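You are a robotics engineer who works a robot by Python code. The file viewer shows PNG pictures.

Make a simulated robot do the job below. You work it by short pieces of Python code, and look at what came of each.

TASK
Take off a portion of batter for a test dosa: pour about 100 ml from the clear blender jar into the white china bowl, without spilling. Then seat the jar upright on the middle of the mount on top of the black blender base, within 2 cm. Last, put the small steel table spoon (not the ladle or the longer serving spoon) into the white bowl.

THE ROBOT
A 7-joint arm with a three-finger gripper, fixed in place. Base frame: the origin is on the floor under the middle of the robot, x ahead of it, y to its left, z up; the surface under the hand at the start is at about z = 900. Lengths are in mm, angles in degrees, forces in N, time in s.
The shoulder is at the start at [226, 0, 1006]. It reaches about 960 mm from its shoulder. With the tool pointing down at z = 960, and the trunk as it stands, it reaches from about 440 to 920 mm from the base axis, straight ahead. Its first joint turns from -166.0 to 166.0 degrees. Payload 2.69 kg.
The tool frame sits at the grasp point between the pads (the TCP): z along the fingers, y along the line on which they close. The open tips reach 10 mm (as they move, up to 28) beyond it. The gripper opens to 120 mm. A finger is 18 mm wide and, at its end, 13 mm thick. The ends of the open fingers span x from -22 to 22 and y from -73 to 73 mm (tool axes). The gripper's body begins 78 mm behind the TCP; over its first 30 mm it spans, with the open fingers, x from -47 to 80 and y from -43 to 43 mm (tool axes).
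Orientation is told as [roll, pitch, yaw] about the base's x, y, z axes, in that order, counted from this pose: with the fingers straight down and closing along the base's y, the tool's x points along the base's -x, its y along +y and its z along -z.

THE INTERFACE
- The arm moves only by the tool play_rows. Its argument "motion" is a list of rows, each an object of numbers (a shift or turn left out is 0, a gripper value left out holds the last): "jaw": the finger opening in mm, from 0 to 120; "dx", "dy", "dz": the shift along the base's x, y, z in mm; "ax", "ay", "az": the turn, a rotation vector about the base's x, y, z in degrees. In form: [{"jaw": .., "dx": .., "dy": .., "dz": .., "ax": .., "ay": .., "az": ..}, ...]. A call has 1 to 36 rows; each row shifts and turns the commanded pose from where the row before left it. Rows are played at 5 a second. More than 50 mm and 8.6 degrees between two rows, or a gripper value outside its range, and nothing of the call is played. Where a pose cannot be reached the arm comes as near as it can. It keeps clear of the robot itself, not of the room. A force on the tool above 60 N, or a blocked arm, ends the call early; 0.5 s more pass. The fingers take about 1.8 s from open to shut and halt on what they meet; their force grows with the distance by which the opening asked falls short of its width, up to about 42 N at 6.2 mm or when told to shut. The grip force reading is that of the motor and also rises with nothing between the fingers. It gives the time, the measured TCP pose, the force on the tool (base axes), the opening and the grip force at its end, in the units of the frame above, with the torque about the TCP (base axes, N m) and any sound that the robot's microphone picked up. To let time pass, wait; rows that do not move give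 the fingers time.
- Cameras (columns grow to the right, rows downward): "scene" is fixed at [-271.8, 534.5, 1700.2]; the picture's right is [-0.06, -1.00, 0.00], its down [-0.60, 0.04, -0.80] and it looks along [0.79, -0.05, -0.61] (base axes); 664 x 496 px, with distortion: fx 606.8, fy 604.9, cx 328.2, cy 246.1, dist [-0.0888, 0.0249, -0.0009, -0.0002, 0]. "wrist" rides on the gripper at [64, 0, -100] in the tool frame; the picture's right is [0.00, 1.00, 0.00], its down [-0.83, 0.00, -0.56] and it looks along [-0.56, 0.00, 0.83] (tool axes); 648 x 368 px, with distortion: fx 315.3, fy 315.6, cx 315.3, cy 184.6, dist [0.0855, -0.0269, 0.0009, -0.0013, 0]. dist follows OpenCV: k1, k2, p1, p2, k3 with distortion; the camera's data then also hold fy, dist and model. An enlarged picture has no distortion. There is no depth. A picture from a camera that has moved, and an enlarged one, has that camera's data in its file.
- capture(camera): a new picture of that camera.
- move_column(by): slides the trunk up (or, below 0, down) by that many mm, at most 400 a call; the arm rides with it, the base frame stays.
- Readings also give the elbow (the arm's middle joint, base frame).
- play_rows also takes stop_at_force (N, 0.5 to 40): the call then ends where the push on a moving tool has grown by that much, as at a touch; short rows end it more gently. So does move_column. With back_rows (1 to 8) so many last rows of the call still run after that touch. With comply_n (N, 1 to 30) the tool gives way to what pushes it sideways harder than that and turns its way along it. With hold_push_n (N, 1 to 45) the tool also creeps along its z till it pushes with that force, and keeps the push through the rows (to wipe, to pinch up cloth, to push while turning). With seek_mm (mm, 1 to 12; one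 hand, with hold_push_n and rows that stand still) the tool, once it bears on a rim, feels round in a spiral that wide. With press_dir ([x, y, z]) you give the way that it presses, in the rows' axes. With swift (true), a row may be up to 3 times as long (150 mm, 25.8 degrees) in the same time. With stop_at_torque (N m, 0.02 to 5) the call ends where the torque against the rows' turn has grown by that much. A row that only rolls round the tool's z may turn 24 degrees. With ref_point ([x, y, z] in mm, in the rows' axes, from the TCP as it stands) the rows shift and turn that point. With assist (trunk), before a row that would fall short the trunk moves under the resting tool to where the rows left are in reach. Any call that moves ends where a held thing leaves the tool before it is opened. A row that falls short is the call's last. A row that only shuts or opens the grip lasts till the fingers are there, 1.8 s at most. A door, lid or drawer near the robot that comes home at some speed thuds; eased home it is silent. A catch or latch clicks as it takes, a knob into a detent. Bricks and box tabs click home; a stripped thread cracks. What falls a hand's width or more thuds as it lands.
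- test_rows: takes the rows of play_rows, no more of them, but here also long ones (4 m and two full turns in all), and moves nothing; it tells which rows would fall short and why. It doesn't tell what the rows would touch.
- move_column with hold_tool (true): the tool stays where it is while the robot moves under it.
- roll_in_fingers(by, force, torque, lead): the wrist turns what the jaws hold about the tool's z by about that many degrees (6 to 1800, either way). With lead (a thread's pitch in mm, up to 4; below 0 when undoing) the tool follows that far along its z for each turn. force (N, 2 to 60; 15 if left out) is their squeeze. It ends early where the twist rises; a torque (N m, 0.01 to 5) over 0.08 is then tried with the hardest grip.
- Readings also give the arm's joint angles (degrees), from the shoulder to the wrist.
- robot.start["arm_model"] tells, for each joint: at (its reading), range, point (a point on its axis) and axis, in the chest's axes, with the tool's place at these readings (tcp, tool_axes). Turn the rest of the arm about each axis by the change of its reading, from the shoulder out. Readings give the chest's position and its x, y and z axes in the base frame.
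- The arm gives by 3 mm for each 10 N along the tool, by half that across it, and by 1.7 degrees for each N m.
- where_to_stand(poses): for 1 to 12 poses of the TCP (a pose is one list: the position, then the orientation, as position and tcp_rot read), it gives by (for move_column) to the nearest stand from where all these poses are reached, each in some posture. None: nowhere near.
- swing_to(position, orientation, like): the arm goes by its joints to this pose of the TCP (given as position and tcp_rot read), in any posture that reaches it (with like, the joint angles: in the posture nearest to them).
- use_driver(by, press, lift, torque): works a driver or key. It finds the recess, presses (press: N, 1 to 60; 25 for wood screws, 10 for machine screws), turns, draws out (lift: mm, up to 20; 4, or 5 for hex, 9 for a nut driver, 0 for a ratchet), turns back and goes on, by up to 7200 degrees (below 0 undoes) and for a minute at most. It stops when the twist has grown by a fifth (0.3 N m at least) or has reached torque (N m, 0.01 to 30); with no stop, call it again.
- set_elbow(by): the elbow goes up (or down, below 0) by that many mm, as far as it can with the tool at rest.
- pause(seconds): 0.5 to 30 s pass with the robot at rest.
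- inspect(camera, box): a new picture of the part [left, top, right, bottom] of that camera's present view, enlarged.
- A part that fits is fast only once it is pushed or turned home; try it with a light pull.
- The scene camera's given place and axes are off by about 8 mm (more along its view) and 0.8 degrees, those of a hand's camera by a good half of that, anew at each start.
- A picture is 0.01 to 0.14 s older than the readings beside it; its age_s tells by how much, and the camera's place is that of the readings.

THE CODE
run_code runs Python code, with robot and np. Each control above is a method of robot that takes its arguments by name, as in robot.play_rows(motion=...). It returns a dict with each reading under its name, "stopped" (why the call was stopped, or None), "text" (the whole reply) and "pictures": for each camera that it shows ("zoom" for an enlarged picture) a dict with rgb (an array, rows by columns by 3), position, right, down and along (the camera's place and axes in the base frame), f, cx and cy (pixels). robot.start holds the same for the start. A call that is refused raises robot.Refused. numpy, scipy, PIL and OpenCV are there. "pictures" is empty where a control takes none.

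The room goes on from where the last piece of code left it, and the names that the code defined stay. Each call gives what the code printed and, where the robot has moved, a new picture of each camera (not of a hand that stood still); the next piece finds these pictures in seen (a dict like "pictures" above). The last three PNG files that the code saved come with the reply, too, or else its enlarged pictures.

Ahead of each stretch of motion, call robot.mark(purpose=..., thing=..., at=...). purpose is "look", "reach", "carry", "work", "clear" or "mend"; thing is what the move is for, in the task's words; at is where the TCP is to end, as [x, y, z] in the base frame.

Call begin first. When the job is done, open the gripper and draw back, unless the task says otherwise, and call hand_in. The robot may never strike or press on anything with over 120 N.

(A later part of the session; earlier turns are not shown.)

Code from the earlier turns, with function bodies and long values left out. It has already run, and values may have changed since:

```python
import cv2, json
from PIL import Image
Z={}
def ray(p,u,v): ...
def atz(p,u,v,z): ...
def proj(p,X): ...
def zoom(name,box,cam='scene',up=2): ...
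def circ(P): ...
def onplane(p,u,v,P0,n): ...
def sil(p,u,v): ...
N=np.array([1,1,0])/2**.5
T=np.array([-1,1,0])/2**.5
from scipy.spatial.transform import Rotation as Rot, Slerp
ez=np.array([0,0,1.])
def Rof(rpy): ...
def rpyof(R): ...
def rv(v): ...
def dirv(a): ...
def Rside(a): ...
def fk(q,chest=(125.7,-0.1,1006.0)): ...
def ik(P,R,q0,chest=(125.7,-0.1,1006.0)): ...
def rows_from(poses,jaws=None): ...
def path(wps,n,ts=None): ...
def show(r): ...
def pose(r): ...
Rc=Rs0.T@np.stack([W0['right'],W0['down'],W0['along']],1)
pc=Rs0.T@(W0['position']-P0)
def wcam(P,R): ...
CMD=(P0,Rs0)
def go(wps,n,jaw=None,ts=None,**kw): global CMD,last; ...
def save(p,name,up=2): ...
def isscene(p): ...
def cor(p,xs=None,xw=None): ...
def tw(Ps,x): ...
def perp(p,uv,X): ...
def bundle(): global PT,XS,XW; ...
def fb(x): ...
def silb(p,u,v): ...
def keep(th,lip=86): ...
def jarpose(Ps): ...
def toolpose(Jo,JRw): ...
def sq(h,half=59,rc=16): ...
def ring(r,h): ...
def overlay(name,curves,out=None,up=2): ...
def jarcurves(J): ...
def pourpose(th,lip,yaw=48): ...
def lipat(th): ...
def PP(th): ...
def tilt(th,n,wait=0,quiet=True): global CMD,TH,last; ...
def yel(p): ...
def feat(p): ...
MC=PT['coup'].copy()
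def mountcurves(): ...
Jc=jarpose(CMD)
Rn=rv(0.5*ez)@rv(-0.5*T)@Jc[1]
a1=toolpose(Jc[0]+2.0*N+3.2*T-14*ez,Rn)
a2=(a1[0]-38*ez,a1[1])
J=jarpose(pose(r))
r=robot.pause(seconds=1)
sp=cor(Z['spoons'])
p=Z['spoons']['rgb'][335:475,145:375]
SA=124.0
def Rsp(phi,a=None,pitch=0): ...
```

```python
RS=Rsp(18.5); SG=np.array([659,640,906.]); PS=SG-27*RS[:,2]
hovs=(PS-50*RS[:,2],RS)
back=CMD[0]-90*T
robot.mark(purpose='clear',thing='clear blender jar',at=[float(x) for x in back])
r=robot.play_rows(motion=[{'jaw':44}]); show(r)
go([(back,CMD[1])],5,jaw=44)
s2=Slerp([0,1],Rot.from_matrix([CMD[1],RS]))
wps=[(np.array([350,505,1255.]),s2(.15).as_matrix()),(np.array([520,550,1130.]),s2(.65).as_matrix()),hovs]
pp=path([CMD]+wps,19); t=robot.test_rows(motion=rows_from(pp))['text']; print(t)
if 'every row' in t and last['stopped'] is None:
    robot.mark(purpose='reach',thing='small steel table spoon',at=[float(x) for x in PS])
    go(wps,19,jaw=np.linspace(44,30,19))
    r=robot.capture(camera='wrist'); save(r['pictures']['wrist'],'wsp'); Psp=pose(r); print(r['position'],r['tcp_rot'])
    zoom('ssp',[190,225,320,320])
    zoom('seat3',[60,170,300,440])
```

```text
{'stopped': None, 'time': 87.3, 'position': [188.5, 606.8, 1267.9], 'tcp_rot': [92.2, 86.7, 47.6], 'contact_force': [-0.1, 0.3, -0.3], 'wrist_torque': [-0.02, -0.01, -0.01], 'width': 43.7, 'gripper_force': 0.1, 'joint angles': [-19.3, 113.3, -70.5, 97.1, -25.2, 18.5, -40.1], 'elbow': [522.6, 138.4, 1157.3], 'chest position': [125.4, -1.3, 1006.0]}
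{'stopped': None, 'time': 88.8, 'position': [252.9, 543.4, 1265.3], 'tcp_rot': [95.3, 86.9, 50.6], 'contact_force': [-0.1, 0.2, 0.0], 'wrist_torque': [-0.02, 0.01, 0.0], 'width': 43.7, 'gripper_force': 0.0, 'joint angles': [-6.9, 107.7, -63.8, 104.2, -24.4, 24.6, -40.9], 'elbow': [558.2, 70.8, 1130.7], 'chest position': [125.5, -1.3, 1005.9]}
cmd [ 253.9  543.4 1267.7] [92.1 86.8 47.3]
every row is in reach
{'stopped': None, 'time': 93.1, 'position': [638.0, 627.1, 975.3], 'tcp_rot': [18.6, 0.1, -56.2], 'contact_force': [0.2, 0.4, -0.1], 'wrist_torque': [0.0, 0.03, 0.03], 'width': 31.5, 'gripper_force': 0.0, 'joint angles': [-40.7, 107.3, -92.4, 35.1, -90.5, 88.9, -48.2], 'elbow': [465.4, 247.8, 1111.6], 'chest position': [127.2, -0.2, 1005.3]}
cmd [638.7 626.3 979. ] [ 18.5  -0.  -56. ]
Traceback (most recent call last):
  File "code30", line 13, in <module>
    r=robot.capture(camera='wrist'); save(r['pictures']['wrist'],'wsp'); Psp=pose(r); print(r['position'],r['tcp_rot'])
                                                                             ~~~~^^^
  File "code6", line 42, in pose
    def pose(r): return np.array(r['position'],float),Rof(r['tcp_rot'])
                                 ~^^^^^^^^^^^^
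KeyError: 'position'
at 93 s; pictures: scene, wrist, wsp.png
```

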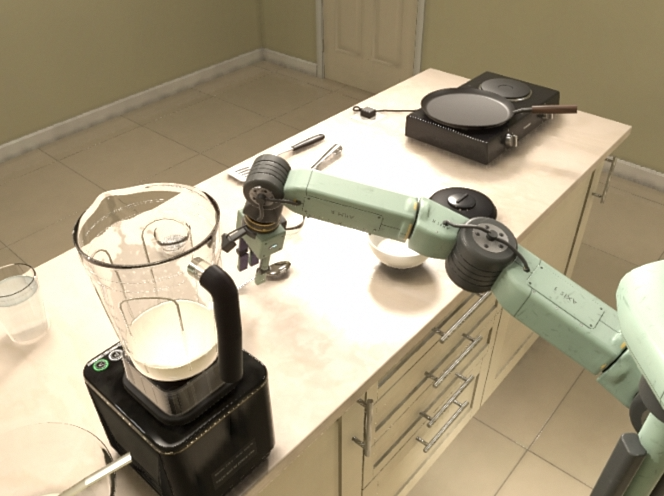

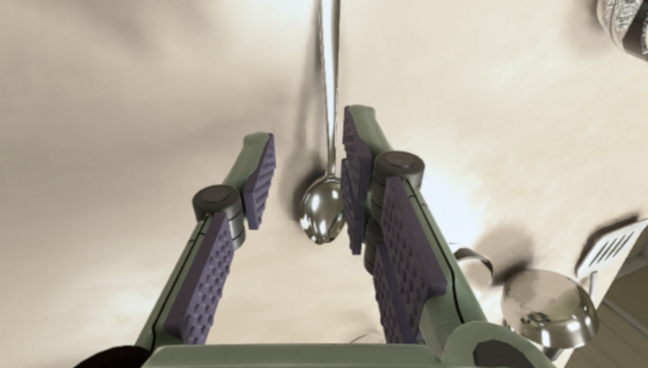

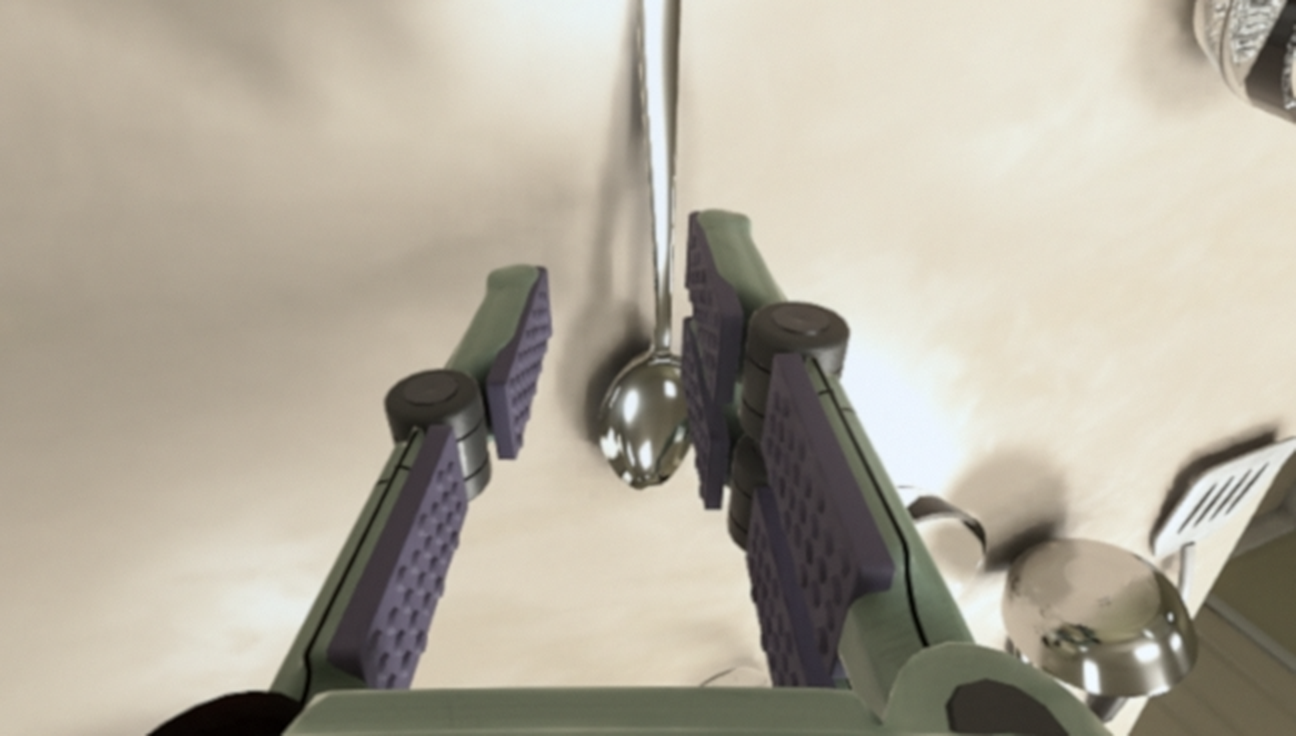

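```python
def campose(p):
    M=np.stack([p['right'],p['down'],p['along']],1); R=M@Rc.T; return p['position']-R@pc,R
Psp=campose(Z['wsp']); print(Psp[0],rpyof(Psp[1]))
w=cor(Z['wsp']); sp=cor(Z['spoons'])
def tri(a,b):
    A=sum(np.eye(3)-np.outer(d,d) for o,d in (a,b)); B=sum((np.eye(3)-np.outer(d,d))@o for o,d in (a,b)); X=np.linalg.solve(A,B)
    v=X-a[0]; return X,2*np.linalg.norm(v-a[1]*(v@a[1]))
def spx(u,v): return 145+(u+.5)/6-.5,335+(v+.5)/6-.5
xs_,ys_=dirv(SA),dirv(SA-90)
def loc(X): return np.array([(X-SG)@xs_,(X-SG)@ys_,X[2]])
for nm,a_,b_ in [('tip',(1275,115),(643,487)),('neck',(905,265),(662,352))]:
    X,e=tri(ray(sp,*spx(*a_)),ray(w,b_[0]/2,b_[1]/2)); print(nm,X,loc(X),round(e,1))
cl=np.array([(100,715),(200,668),(350,590),(500,497),(650,398),(800,308),(900,266)])
for b_ in [(660,0),(661,80),(662,160),(662,240),(663,300)]:
    res=[tri(ray(sp,*spx(u,np.interp(u,cl[:,0],cl[:,1]))),ray(w,b_[0]/2,b_[1]/2)) for u in range(100,900,3)]
    X,e=min(res,key=lambda t:t[1]); print(b_,X,loc(X),round(e,1))
zoom('ssp',[205,225,317,309]); overlay('ssp',[tw(Psp,x)[None] for x in [(22,15.5,27.5),(-22,15.5,27.5),(9,-15.5,27.5),(-9,-15.5,27.5)]])
zoom('wsz',[200,60,460,250],'wrist')
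```

```text
[640.2 627.1 973.9] [ 18.6   0.1 -56.3]
tip [721.9 558.3 907.8] [-102.9    6.5  907.8] 0.7
neck [696.2 610.1 904.4] [-45.6  14.1 904.4] 0.3
(660, 0) [641.2 694.6 891. ] [ 55.2  15.8 891. ] 0.1
(661, 80) [651.8 679.2 892.7] [ 36.5  15.9 892.7] 0.1
(662, 160) [662.8 661.9 896.6] [ 16.   15.4 896.6] 0.1
(662, 240) [673.7 642.7 902.7] [ -6.   13.7 902.7] 0.2
(663, 300) [684.4 626.6 905.5] [-25.3  13.5 905.5] 0.1
ssp (498, 664, 3) 3568.8 728.9 124.6
wsz (372, 648, 3) 623.8 295.5 243.4
at 93 s; pictures: ssp.png, ssp_o.png, wsz.png
```

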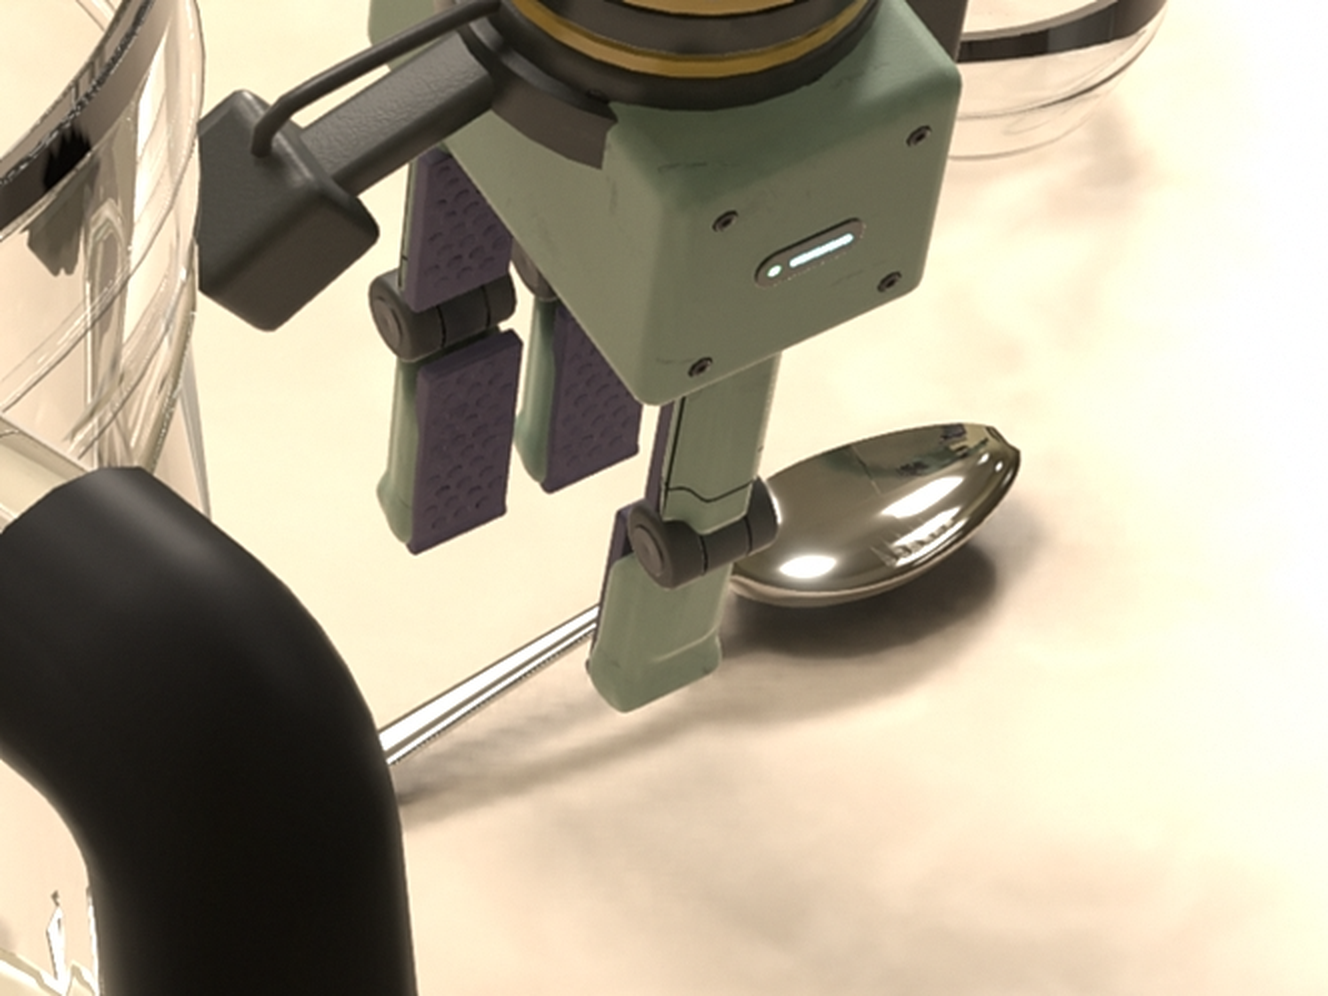

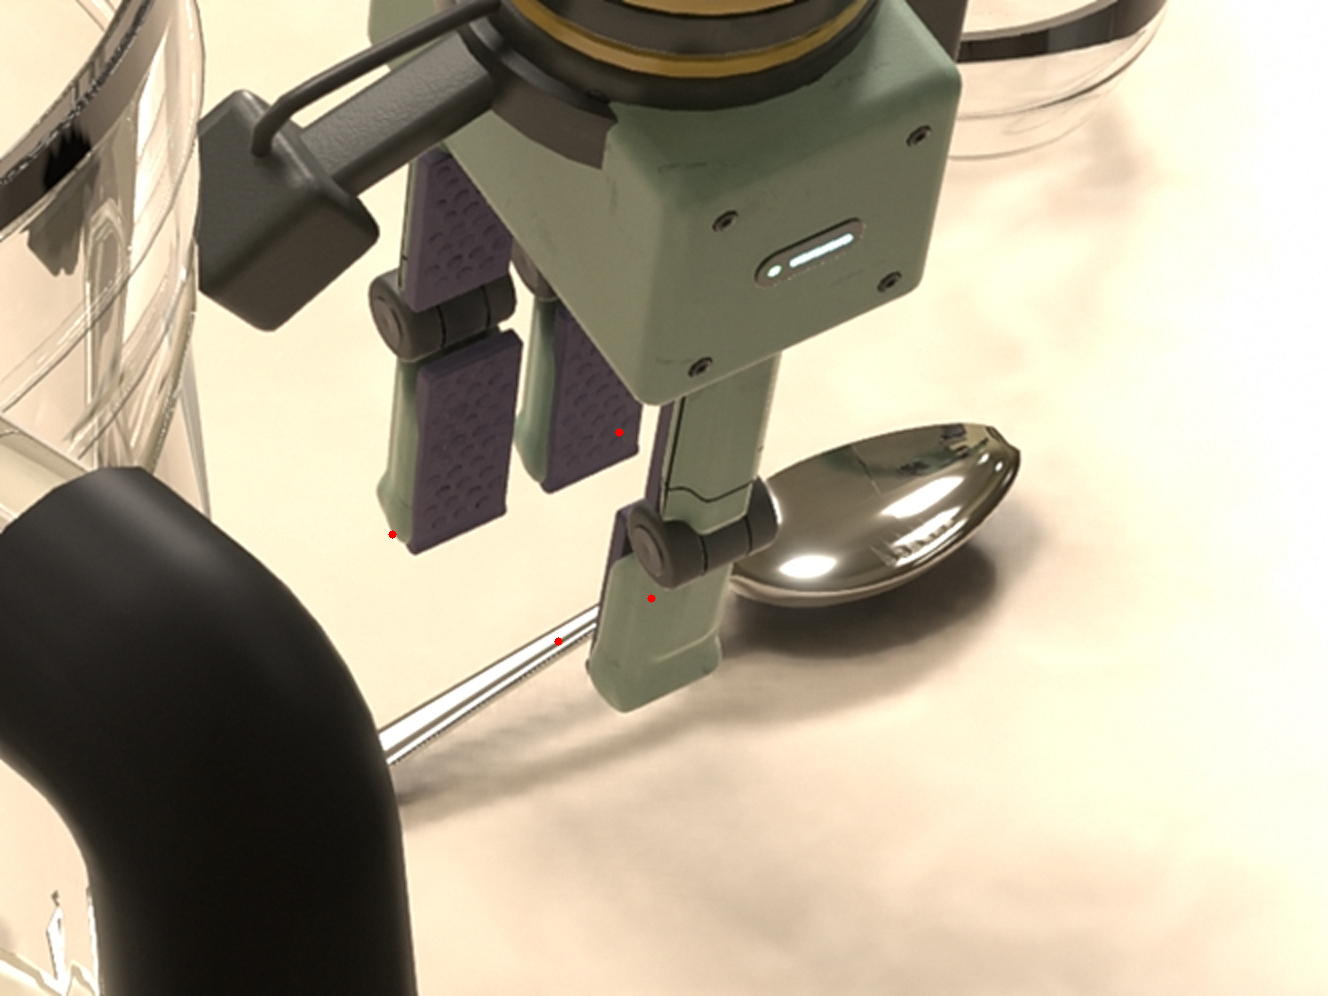

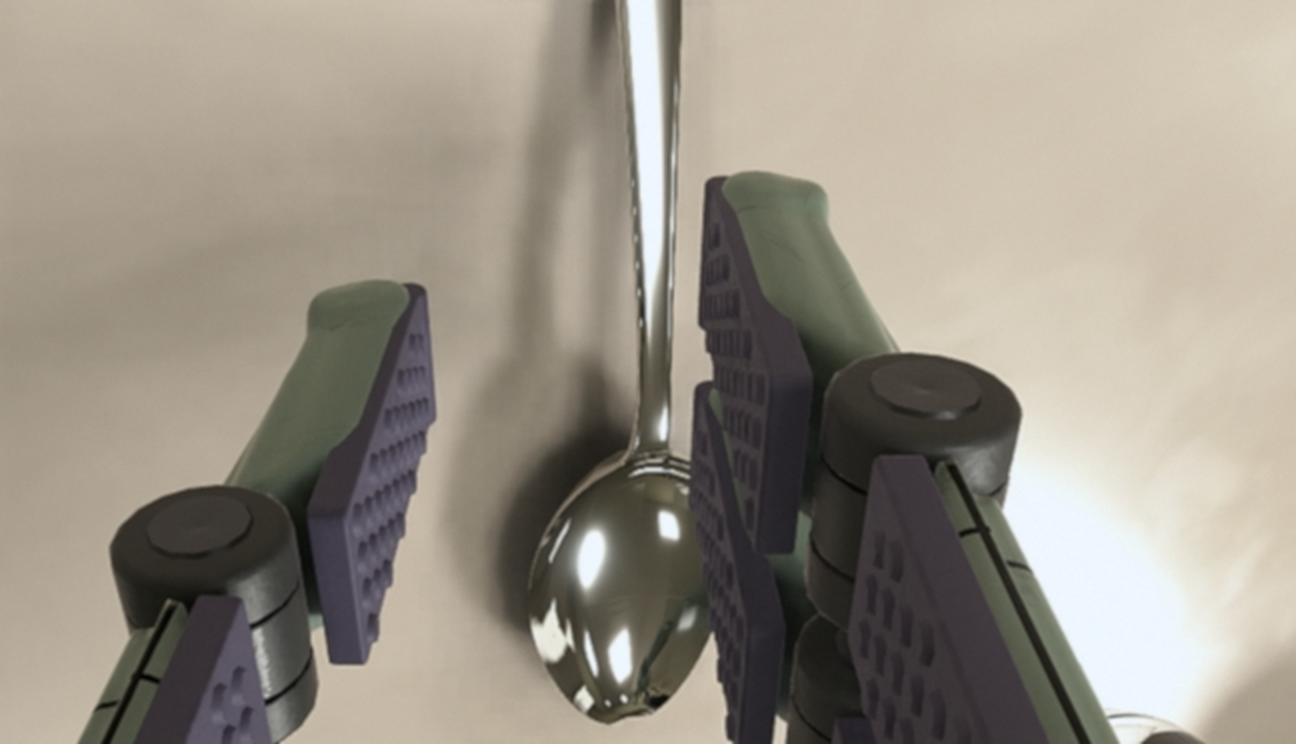

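```python
ss=cor(Z['ssp'])
offs=[-perp(ss,uv,tw(Psp,x)) for uv,x in [((416,554),(22,15.3,27.3)),((638,452),(-22,15.3,27.3)),((586,667),(9,-15.3,27.3))]]
print(offs); off=np.mean(offs,0); dray=ray(ss,280,280)[1]
for dd in (-3,0,3):
    o_=off+dd*dray; w2=dict(w); w2['position']=w['position']+o_
    print('offset',o_)
    for nm,a_,b_ in [('tip',(1275,115),(643,487)),('neck',(905,265),(662,352))]:
        X,e=tri(ray(sp,*spx(*a_)),ray(w2,b_[0]/2,b_[1]/2)); print(nm,loc(X),round(e,1),'tool',Psp[1].T@(X-o_-Psp[0]))
    for b_ in [(660,0),(661,80),(662,160),(662,240),(663,300)]:
        res=[tri(ray(sp,*spx(u,np.interp(u,cl[:,0],cl[:,1]))),ray(w2,b_[0]/2,b_[1]/2)) for u in range(100,900,3)]
        X,e=min(res,key=lambda t:t[1]); print(b_,loc(X),'tool',Psp[1].T@(X-o_-Psp[0]))
for p in (seen['wrist'],Z['wsz']): print(campose(p)[0])
```

```text
[array([-1.8, -3.7, -2.8]), array([-2. , -2.8, -2.8]), array([-2.8, -4.4, -3.8])]
offset [-4.5 -3.9 -1.2]
tip [-97.3  -1.5 914.2] 1.7 tool [-96.4   7.6  64.2]
neck [-39.6   4.1 913.6] 0.4 tool [-38.7  12.5  66.4]
(660, 0) [ 55.3   5.5 901.3] tool [56.2  9.3 78.5]
(661, 80) [ 38.    5.5 903.2] tool [38.9 10.1 76.7]
(662, 160) [ 18.9   4.8 907.2] tool [19.8 10.8 72.7]
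(662, 240) [ -1.9   3.3 912.8] tool [-0.9 11.2 67. ]
(663, 300) [-19.7   3.1 915.4] tool [-18.8  12.   64.4]
offset [-2.2 -3.6 -3.1]
tip [-98.7   0.6 912. ] 1.8 tool [-96.6   7.6  64.4]
neck [-40.8   6.2 911.6] 0.5 tool [-38.7  12.5  66.5]
(660, 0) [ 54.3   7.6 899.2] tool [56.3  9.4 78.7]
(661, 80) [ 36.9   7.7 901.1] tool [38.9 10.1 76.9]
(662, 160) [ 17.8   6.9 905.2] tool [19.8 10.8 72.8]
(662, 240) [ -3.    5.4 910.8] tool [-1.  11.2 67. ]
(663, 300) [-20.8   5.2 913.5] tool [-18.8  12.   64.5]
offset [ 0.1 -3.4 -5. ]
tip [-100.     2.8  909.9] 1.9 tool [-96.9   7.6  64.6]
neck [-41.9   8.3 909.6] 0.5 tool [-38.8  12.5  66.6]
(660, 0) [ 53.1   9.5 897.5] tool [56.2  9.3 78.5]
(661, 80) [ 35.7   9.5 899.4] tool [38.8 10.1 76.7]
(662, 160) [ 16.7   9.  903.2] tool [19.8 10.8 73. ]
(662, 240) [ -4.1   7.4 908.8] tool [-1.  11.2 67.1]
(663, 300) [-22.    7.3 911.5] tool [-18.9  12.   64.5]
[640.2 627.1 973.9]
[640.2 627.1 973.9]
at 93 s; pictures: none, as the robot has not moved
```

```python
Xh=tw(Psp,(-2,11.2,66.8)); print(Xh)
CMD=(Psp[0].copy(),CMD[1])
RS2=Rsp(20,SA+0.5,pitch=-4)
Pg=Xh-19.5*RS2[:,2]
wps=[(Pg-22*RS2[:,2],RS2),(Pg,RS2)]
t=robot.test_rows(motion=rows_from(path([CMD]+wps,9)))['text']; print(t,Pg,[tw((Pg,RS2),x)[2].round(1) for x in [(9,-19,26.6),(22,9,26.6)]])
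if 'every row' in t:
    robot.mark(purpose='reach',thing='small steel table spoon',at=[float(x) for x in Pg])
    r=go(wps,9,jaw=19,stop_at_force=3)
    zoom('wsz2',[200,60,460,250],'wrist'); print(campose(Z['wsz2'])[0])
    zoom('ssp2',[205,235,317,319])
```

```text
[667.8 643.2 914.1]
every row is in reach [661.6 640.5 932.4] [np.float64(900.4), np.float64(909.0)]
{'stopped': None, 'time': 96.0, 'position': [661.0, 641.3, 935.0], 'tcp_rot': [20.1, -3.9, -55.8], 'contact_force': [-0.5, -0.3, 0.1], 'wrist_torque': [-0.01, -0.02, -0.02], 'width': 18.8, 'gripper_force': 0.0, 'joint angles': [-50.6, 102.1, -91.5, 17.3, -99.0, 86.4, -57.6], 'elbow': [422.6, 296.7, 1080.8], 'chest position': [126.9, -0.2, 1007.8]}
cmd [661.6 640.5 932.4] [ 20.   -4.  -55.5]
wsz2 (372, 648, 3) 623.8 295.5 243.4
[661.1 642.6 933.5]
ssp2 (498, 664, 3) 3568.8 728.9 65.3
at 96 s; pictures: scene, wrist, wsz2.png, ssp2.png
```

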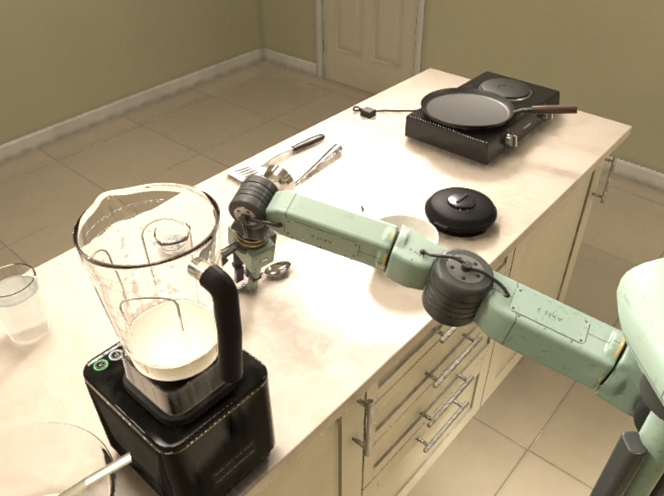

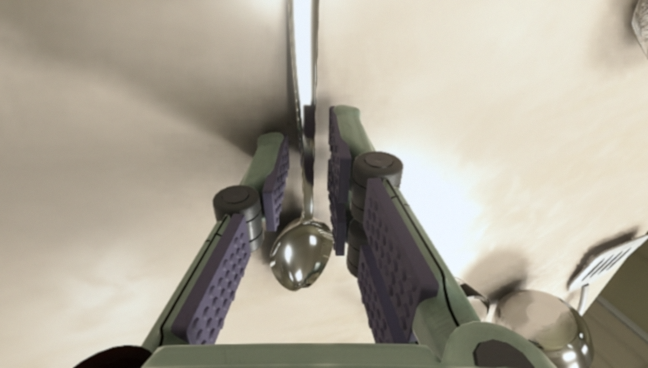

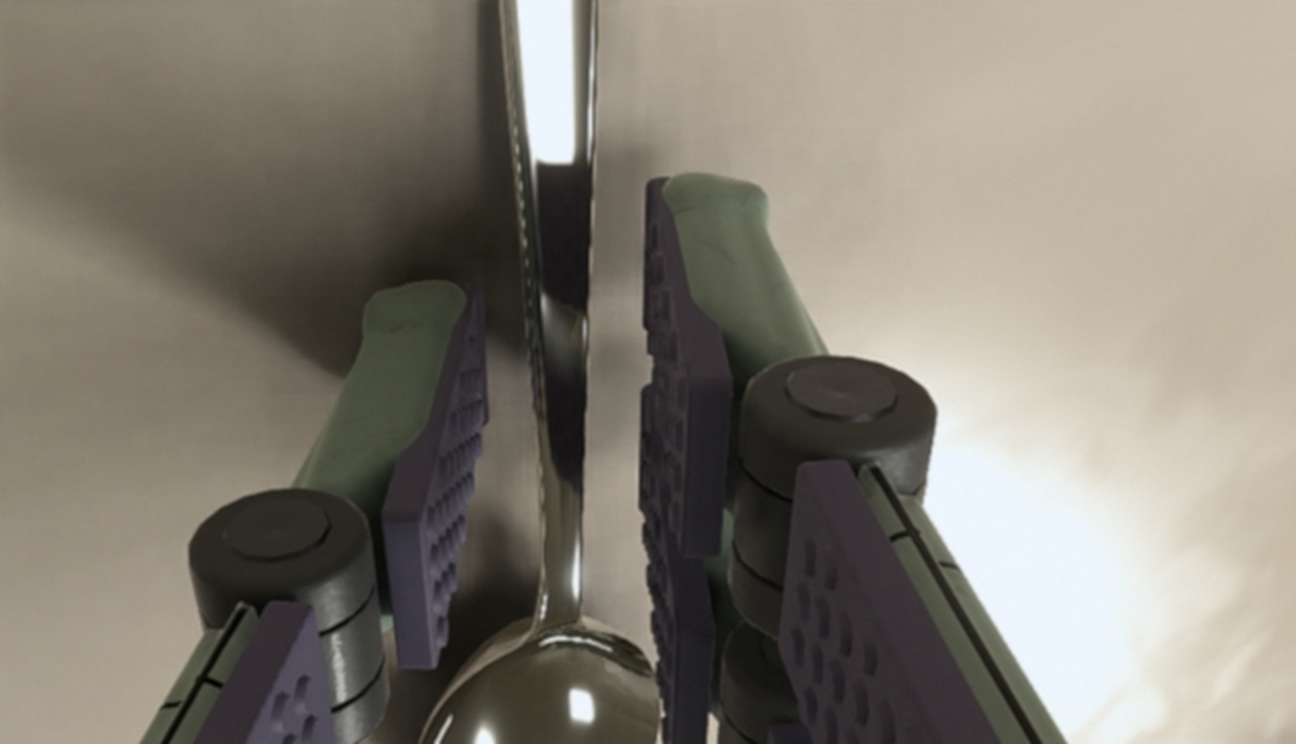

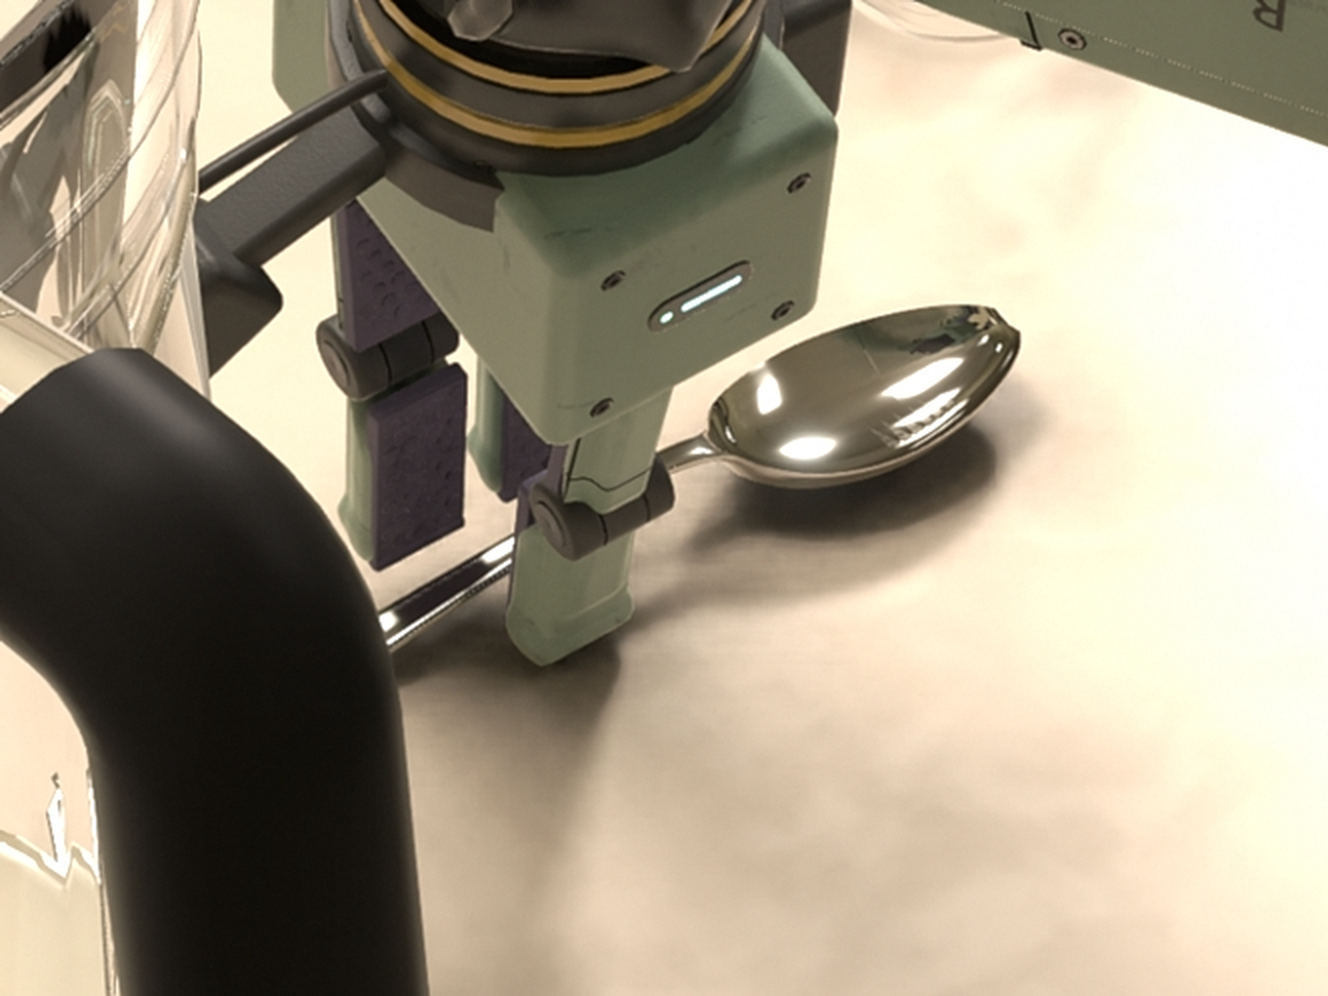

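```python
r=robot.play_rows(motion=[{'jaw':13,'dz':-1.0},{'jaw':0,'dz':-1.0},{'jaw':0,'dz':-1.0},{'jaw':0},{'jaw':0}]); show(r)
CMD=(CMD[0]-3*ez,CMD[1]); Pgs=pose(r)
Z['wgs']=robot.capture(camera='wrist')['pictures']['wrist']
if r['width']>1.0:
    up=CMD[0]+np.array([-8,-35,75])
    robot.mark(purpose='carry',thing='small steel table spoon',at=[700.,360.,985.])
    r=go([(CMD[0]+np.array([-3,-5,25]),CMD[1]),(up,CMD[1])],6)
    save(robot.capture(camera='wrist')['pictures']['wrist'],'wup')
    zoom('sup',[205,190,335,287])
```

```text
{'stopped': None, 'time': 97.2, 'position': [660.5, 641.7, 934.5], 'tcp_rot': [20.1, -3.8, -55.8], 'contact_force': [0.4, 0.5, 3.0], 'wrist_torque': [0.06, -0.05, 0.0], 'width': 3.0, 'gripper_force': 38.7, 'joint angles': [-49.4, 102.3, -92.4, 19.7, -98.0, 86.2, -56.3], 'elbow': [426.7, 288.8, 1083.9], 'chest position': [127.0, -0.5, 1008.0]}
{'stopped': None, 'time': 98.8, 'position': [653.1, 605.8, 1006.6], 'tcp_rot': [20.0, -3.7, -55.8], 'contact_force': [0.4, 0.0, -0.3], 'wrist_torque': [0.02, 0.01, -0.04], 'width': 3.0, 'gripper_force': 39.0, 'joint angles': [-39.8, 110.1, -93.2, 35.5, -91.6, 91.8, -50.5], 'elbow': [465.5, 243.7, 1129.3], 'chest position': [125.5, 0.1, 1006.4]}
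cmd [ 653.6  605.5 1004.4] [ 20.   -4.  -55.5]
sup (498, 664, 3) 3087.8 629.3 287.8
at 99 s; pictures: scene, wrist, wup.png, sup.png
```

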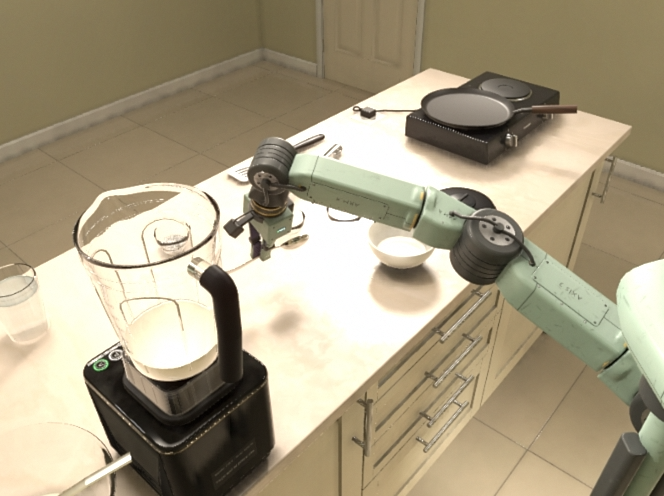

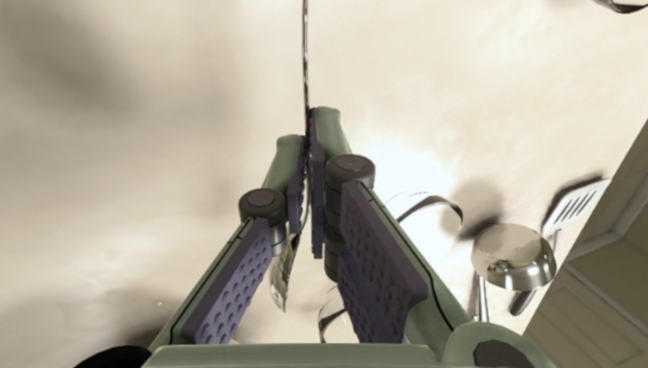

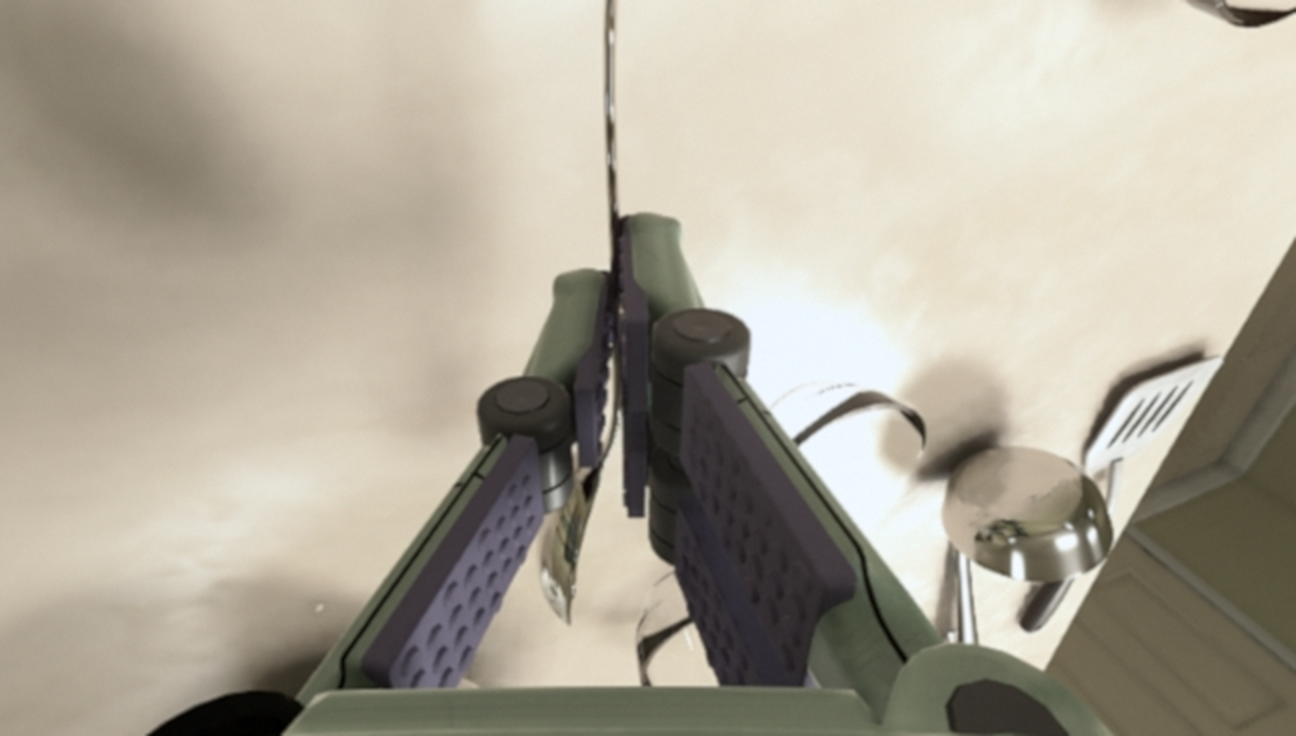

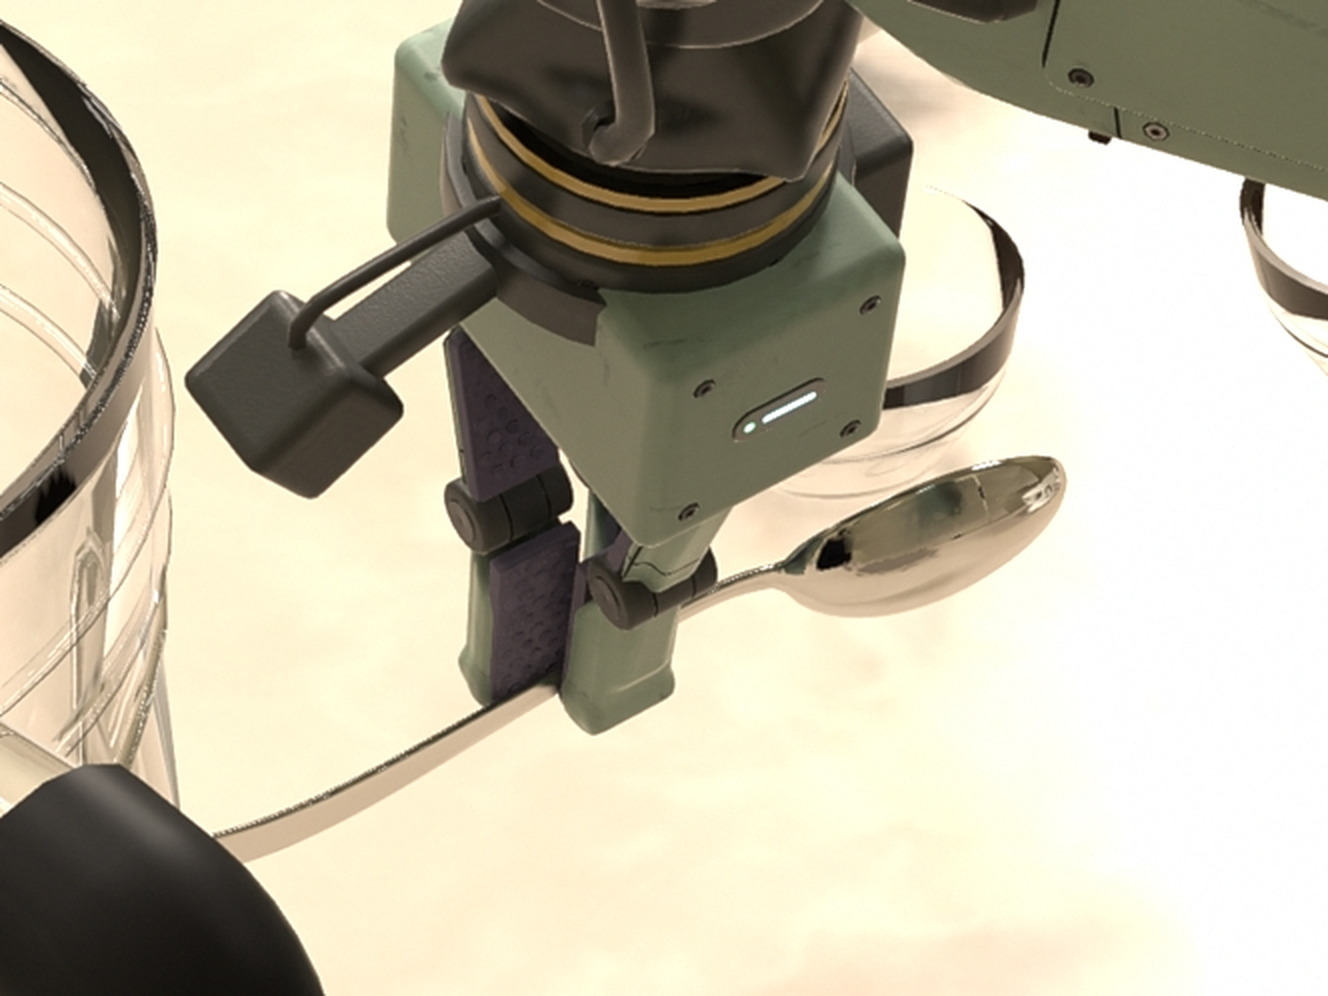

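```python
Pu=campose(Z['wup']); su=cor(Z['sup']); wu=cor(Z['wup'])
print(2*proj(su,[tw(Pu,(22,1.5,25))+off]))
o_=off
w2=dict(wu); w2['position']=wu['position']+o_
X,e=tri(ray(su,1063/2,480/2),ray(w2,568/2,623/2)); print('tip',Pu[1].T@(X-o_-Pu[0]),e)
for uv,y in [((230,845),0),((400,770),0),((520,705),0),((700,610),0),((790,578),-4),((880,615),-12),((900,495),-7),((1063,480),-13)]:
    X=onplane(su,uv[0]/2,uv[1]/2,tw(Pu,(0,y,0))+o_,Pu[1][:,1]); print(uv,Pu[1].T@(X-o_-Pu[0]))
print('dot',atz(wu,160,303,900))
zoom('wz3',[130,170,400,330],'wrist')
```

```text
[[495.6 712.4]]
tip [-95.9 -16.6  10.7] 2.642622586754052
(230, 845) [81.2 -0.  19.7]
(400, 770) [44.2 -0.  24.7]
(520, 705) [17.6  0.  23.9]
(700, 610) [-23.3  -0.   23.5]
(790, 578) [-41.3  -4.   21.2]
(880, 615) [-58.9 -12.   37.7]
(900, 495) [-63.1  -7.    5.6]
(1063, 480) [-100.   -13.    20.6]
dot [675.  398.1 900. ]
wz3 (372, 648, 3) 747.4 437.7 34.4
at 99 s; pictures: wz3.png
```

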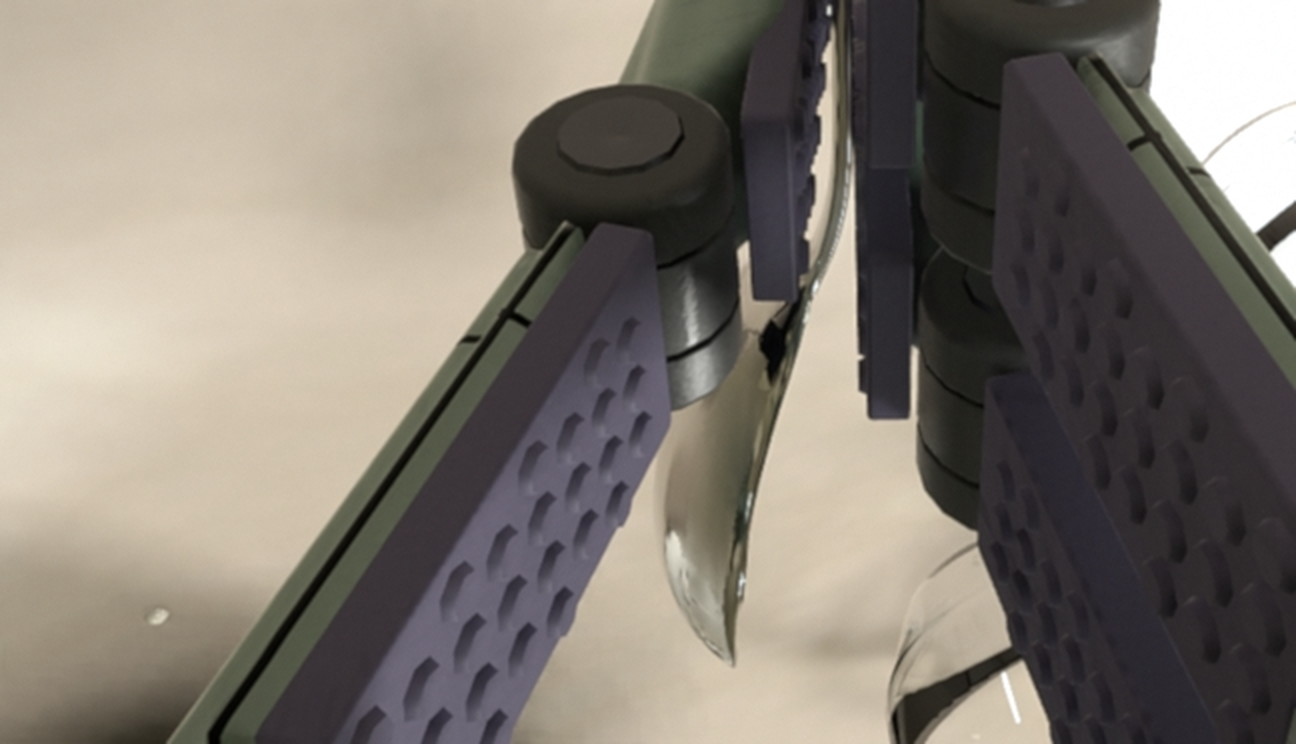

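```python
from scipy.spatial import cKDTree
from matplotlib.path import Path as MP
```

```text
Traceback (most recent call last):
  File "code36", line 2, in <module>
    from matplotlib.path import Path as MP
ModuleNotFoundError: No module named 'matplotlib'
at 99 s; pictures: none, as the robot has not moved
```

```python
prof=np.array([(-5,905.5),(34,906),(36,908),(41,912),(45.7,916),(50,920),(56.5,928),(61.5,936),(65.5,944),(68.3,952),(70.5,964),(72.5,965.5),(74.5,964),(72,952),(66,936),(54,920),(36,900),(-5,900)],np.float32)
BC=np.array([726,324.5,0])
def sdf(Q): return np.array([-cv2.pointPolygonTest(prof,(float(np.hypot(*(q-BC)[:2])),float(q[2])),True) for q in Q])
sb=[]
for x in np.linspace(-97,-40,14):
    u=(x+68.5)/28.5; hw=17*np.sqrt(max(0,1-u*u)); yr=np.interp(x,[-97,-40],[-16,-4])
    for k in np.linspace(-1,1,7): sb.append((x,yr-9*max(0,1-u*u)*(1-k*k),20+hw*k))
sb=np.array(sb); sh=np.array([(x,-1.5,23+k) for x in np.arange(-38,85,2.) for k in (-3.5,3.5)])
def fing(j): return np.array([(x,-j/2-y,z) for x in (-9,0,9) for y in (0,6,13) for z in (26,18,10,0,-10)]+[(x,-j/2-20,-18) for x in (-10,10)]+[(x,j/2+y,z) for x in (-22,0,10,14,18,22) for y in (0,13) for z in (26,18,10)])
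def W_(Ps,Q): return Ps[0]+Q@Ps[1].T
PL={}
for phi in (35,45):
  for pitch in (16,19,22,25):
    for d in (40,44,48,52):
        R=Rsp(phi,SA,pitch); P=BC+d*xs_+5*ys_+990*ez-R@np.array([0,0,23.])
        for it in range(40):
            g=min(sdf(W_((P,R),sb)).min(),sdf(W_((P,R),sh)).min())
            if g<0.1: break
            P=P-g*ez
        PL[phi,pitch,d]=(P,R)
        print(phi,pitch,d,P,'bowl',sdf(W_((P,R),sb)).min().round(1),'handle',sdf(W_((P,R),sh)).min().round(1),'fing',sdf(W_((P,R),fing(3))).min().round(1),sdf(W_((P,R),fing(22))).min().round(1),'fz',W_((P,R),fing(22))[:,2].min().round(),'low',W_((P,R),sb)[:,2].min().round())
```

```text
35 16 40 [699.7 348.8 978.1] bowl 2.5 handle 0.1 fing 8.4 10.2 fz 942.0 low 921.0
35 16 44 [697.5 352.1 979.3] bowl 6.3 handle 0.1 fing 4.8 7.9 fz 943.0 low 922.0
35 16 48 [695.3 355.4 980.6] bowl 10.1 handle 0.1 fing 2.7 4.6 fz 944.0 low 923.0
35 16 52 [693.  358.7 981.7] bowl 13.8 handle 0.0 fing 2.6 1.3 fz 945.0 low 924.0
35 19 40 [700.3 348.  976.5] bowl 0.1 handle 0.5 fing 8.6 10.1 fz 940.0 low 915.0
35 19 44 [698.  351.3 977.3] bowl 3.5 handle 0.0 fing 4.8 6.9 fz 941.0 low 916.0
35 19 48 [695.8 354.6 978.8] bowl 7.2 handle 0.1 fing 2.6 3.8 fz 943.0 low 917.0
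35 19 52 [693.6 357.9 980.3] bowl 11.0 handle 0.1 fing 2.6 0.5 fz 944.0 low 919.0
35 22 40 [700.8 347.2 978.7] bowl 0.1 handle 4.4 fing 9.8 10.8 fz 943.0 low 914.0
35 22 44 [698.6 350.5 975.4] bowl 0.3 handle 0.1 fing 5.1 6.1 fz 939.0 low 910.0
35 22 48 [696.3 353.9 977. ] bowl 4.0 handle 0.0 fing 2.5 2.9 fz 941.0 low 912.0
35 22 52 [694.1 357.2 978.7] bowl 7.8 handle 0.0 fing 2.5 -0.2 fz 943.0 low 914.0
35 25 40 [701.3 346.5 980.6] bowl 0.0 handle 8.1 fing 11.9 11.3 fz 945.0 low 912.0
35 25 44 [699.1 349.8 977.2] bowl 0.0 handle 3.4 fing 6.7 6.5 fz 942.0 low 909.0
35 25 48 [696.8 353.1 975.2] bowl 0.6 handle 0.0 fing 2.4 2.2 fz 940.0 low 907.0
35 25 52 [694.6 356.4 977.2] bowl 2.7 handle 0.1 fing 2.4 -0.9 fz 942.0 low 909.0
45 16 40 [696.8 347.6 975.4] bowl 1.6 handle 0.1 fing 8.5 6.9 fz 939.0 low 920.0
45 16 44 [694.6 351.  976.7] bowl 5.4 handle 0.1 fing 5.0 6.1 fz 940.0 low 921.0
45 16 48 [692.3 354.3 977.9] bowl 9.2 handle 0.1 fing 3.0 3.4 fz 941.0 low 922.0
45 16 52 [690.1 357.6 979. ] bowl 12.8 handle 0.0 fing 2.9 0.1 fz 943.0 low 923.0
45 19 40 [697.3 347.  975.2] bowl 0.0 handle 1.6 fing 9.0 7.4 fz 939.0 low 915.0
45 19 44 [695.  350.3 974.7] bowl 2.4 handle 0.0 fing 5.1 5.3 fz 938.0 low 915.0
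45 19 48 [692.8 353.6 976.2] bowl 6.1 handle 0.1 fing 2.9 2.5 fz 940.0 low 916.0
45 19 52 [690.5 356.9 977.7] bowl 9.8 handle 0.1 fing 2.9 -0.8 fz 941.0 low 918.0
45 22 40 [697.7 346.3 977.5] bowl 0.0 handle 5.7 fing 10.7 10.0 fz 941.0 low 914.0
45 22 44 [695.5 349.6 974. ] bowl 0.0 handle 1.0 fing 5.6 4.9 fz 938.0 low 910.0
45 22 48 [693.2 352.9 974.4] bowl 2.9 handle 0.0 fing 2.8 1.5 fz 938.0 low 911.0
45 22 52 [691.  356.3 976.2] bowl 6.6 handle 0.0 fing 2.8 -1.7 fz 940.0 low 913.0
45 25 40 [698.1 345.7 979.4] bowl 0.0 handle 9.3 fing 13.1 10.3 fz 944.0 low 912.0
45 25 44 [695.9 349.  976.1] bowl 0.1 handle 4.7 fing 8.0 5.5 fz 940.0 low 909.0
45 25 48 [693.7 352.3 973.4] bowl 0.0 handle 0.6 fing 3.3 0.9 fz 938.0 low 906.0
45 25 52 [691.4 355.6 974.6] bowl 1.3 handle 0.1 fing 2.7 -0.9 fz 939.0 low 907.0
at 99 s; pictures: none, as the robot has not moved
```

```python
RP=Rsp(40,SA,23); PPL=BC+42*xs_+5*ys_+990*ez-RP@np.array([0,0,23.])
for it in range(40):
    g=min(sdf(W_((PPL,RP),sb)).min(),sdf(W_((PPL,RP),sh)).min())
    if g<0.1: break
    PPL=PPL-g*ez
print(PPL)
s2=Slerp([0,1],Rot.from_matrix([CMD[1],RP]))
wps=[(np.array([668,480,1052.]),s2(.5).as_matrix()),(np.array([690,385,1050.]),s2(.92).as_matrix()),(PPL+35*ez,RP)]
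pp=path([CMD]+wps,15); print([sdf(W_(Ps,np.vstack([sb,sh,fing(3)]))).min().round() for Ps in pp])
t=robot.test_rows(motion=rows_from(pp+[(PPL,RP)]))['text']; print(t)
q=np.array(last['joint angles'])
for Ps in pp[::3]+[(PPL,RP)]: q,e=ik(*Ps,q)
print(q,fk(q)[2][[3,5]])
if 'every row' in t and min(sdf(W_(Ps,sb)).min() for Ps in pp)>12:
    robot.mark(purpose='carry',thing='small steel table spoon',at=[float(x) for x in PPL])
    r=go(wps,15)
    save(robot.capture(camera='wrist')['pictures']['wrist'],'wb'); Pb=campose(Z['wb']); print(Pb[0])
    overlay('wb',[BC+ring(72.5,965),BC+ring(51.8,922)]+[q[None] for q in W_(Pb,sb[[3,52]])])
    zoom('sb',[320,175,470,287])
```

```text
[698.3 348.1 977. ]
[np.float64(124.0), np.float64(120.0), np.float64(111.0), np.float64(97.0), np.float64(81.0), np.float64(68.0), np.float64(54.0), np.float64(42.0), np.float64(34.0), np.float64(33.0), np.float64(38.0), np.float64(47.0), np.float64(49.0), np.float64(35.0), np.float64(26.0), np.float64(21.0)]
every row is in reach
[  28.    94.4  -72.   112.5 -100.1   64.8  -26.7] [[ 557.7 -138.6 1044.4]
 [ 612.2  205.1 1143. ]]
{'stopped': None, 'time': 102.5, 'position': [697.4, 349.3, 1014.5], 'tcp_rot': [40.2, 23.1, -55.8], 'contact_force': [-0.1, 0.1, -0.8], 'wrist_torque': [0.02, 0.02, -0.02], 'width': 3.0, 'gripper_force': 38.0, 'joint angles': [26.6, 95.8, -67.8, 110.2, -97.3, 68.2, -28.0], 'elbow': [558.6, -132.4, 1054.1], 'chest position': [125.4, 0.2, 1006.6]}
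cmd [ 698.3  348.1 1012. ] [ 40.  23. -56.]
[ 699.2  352.2 1012.8]
sb (498, 664, 3) 2670.9 36.1 315.8
at 102 s; pictures: scene, wrist, wb.png, wb_o.png, sb.png
```

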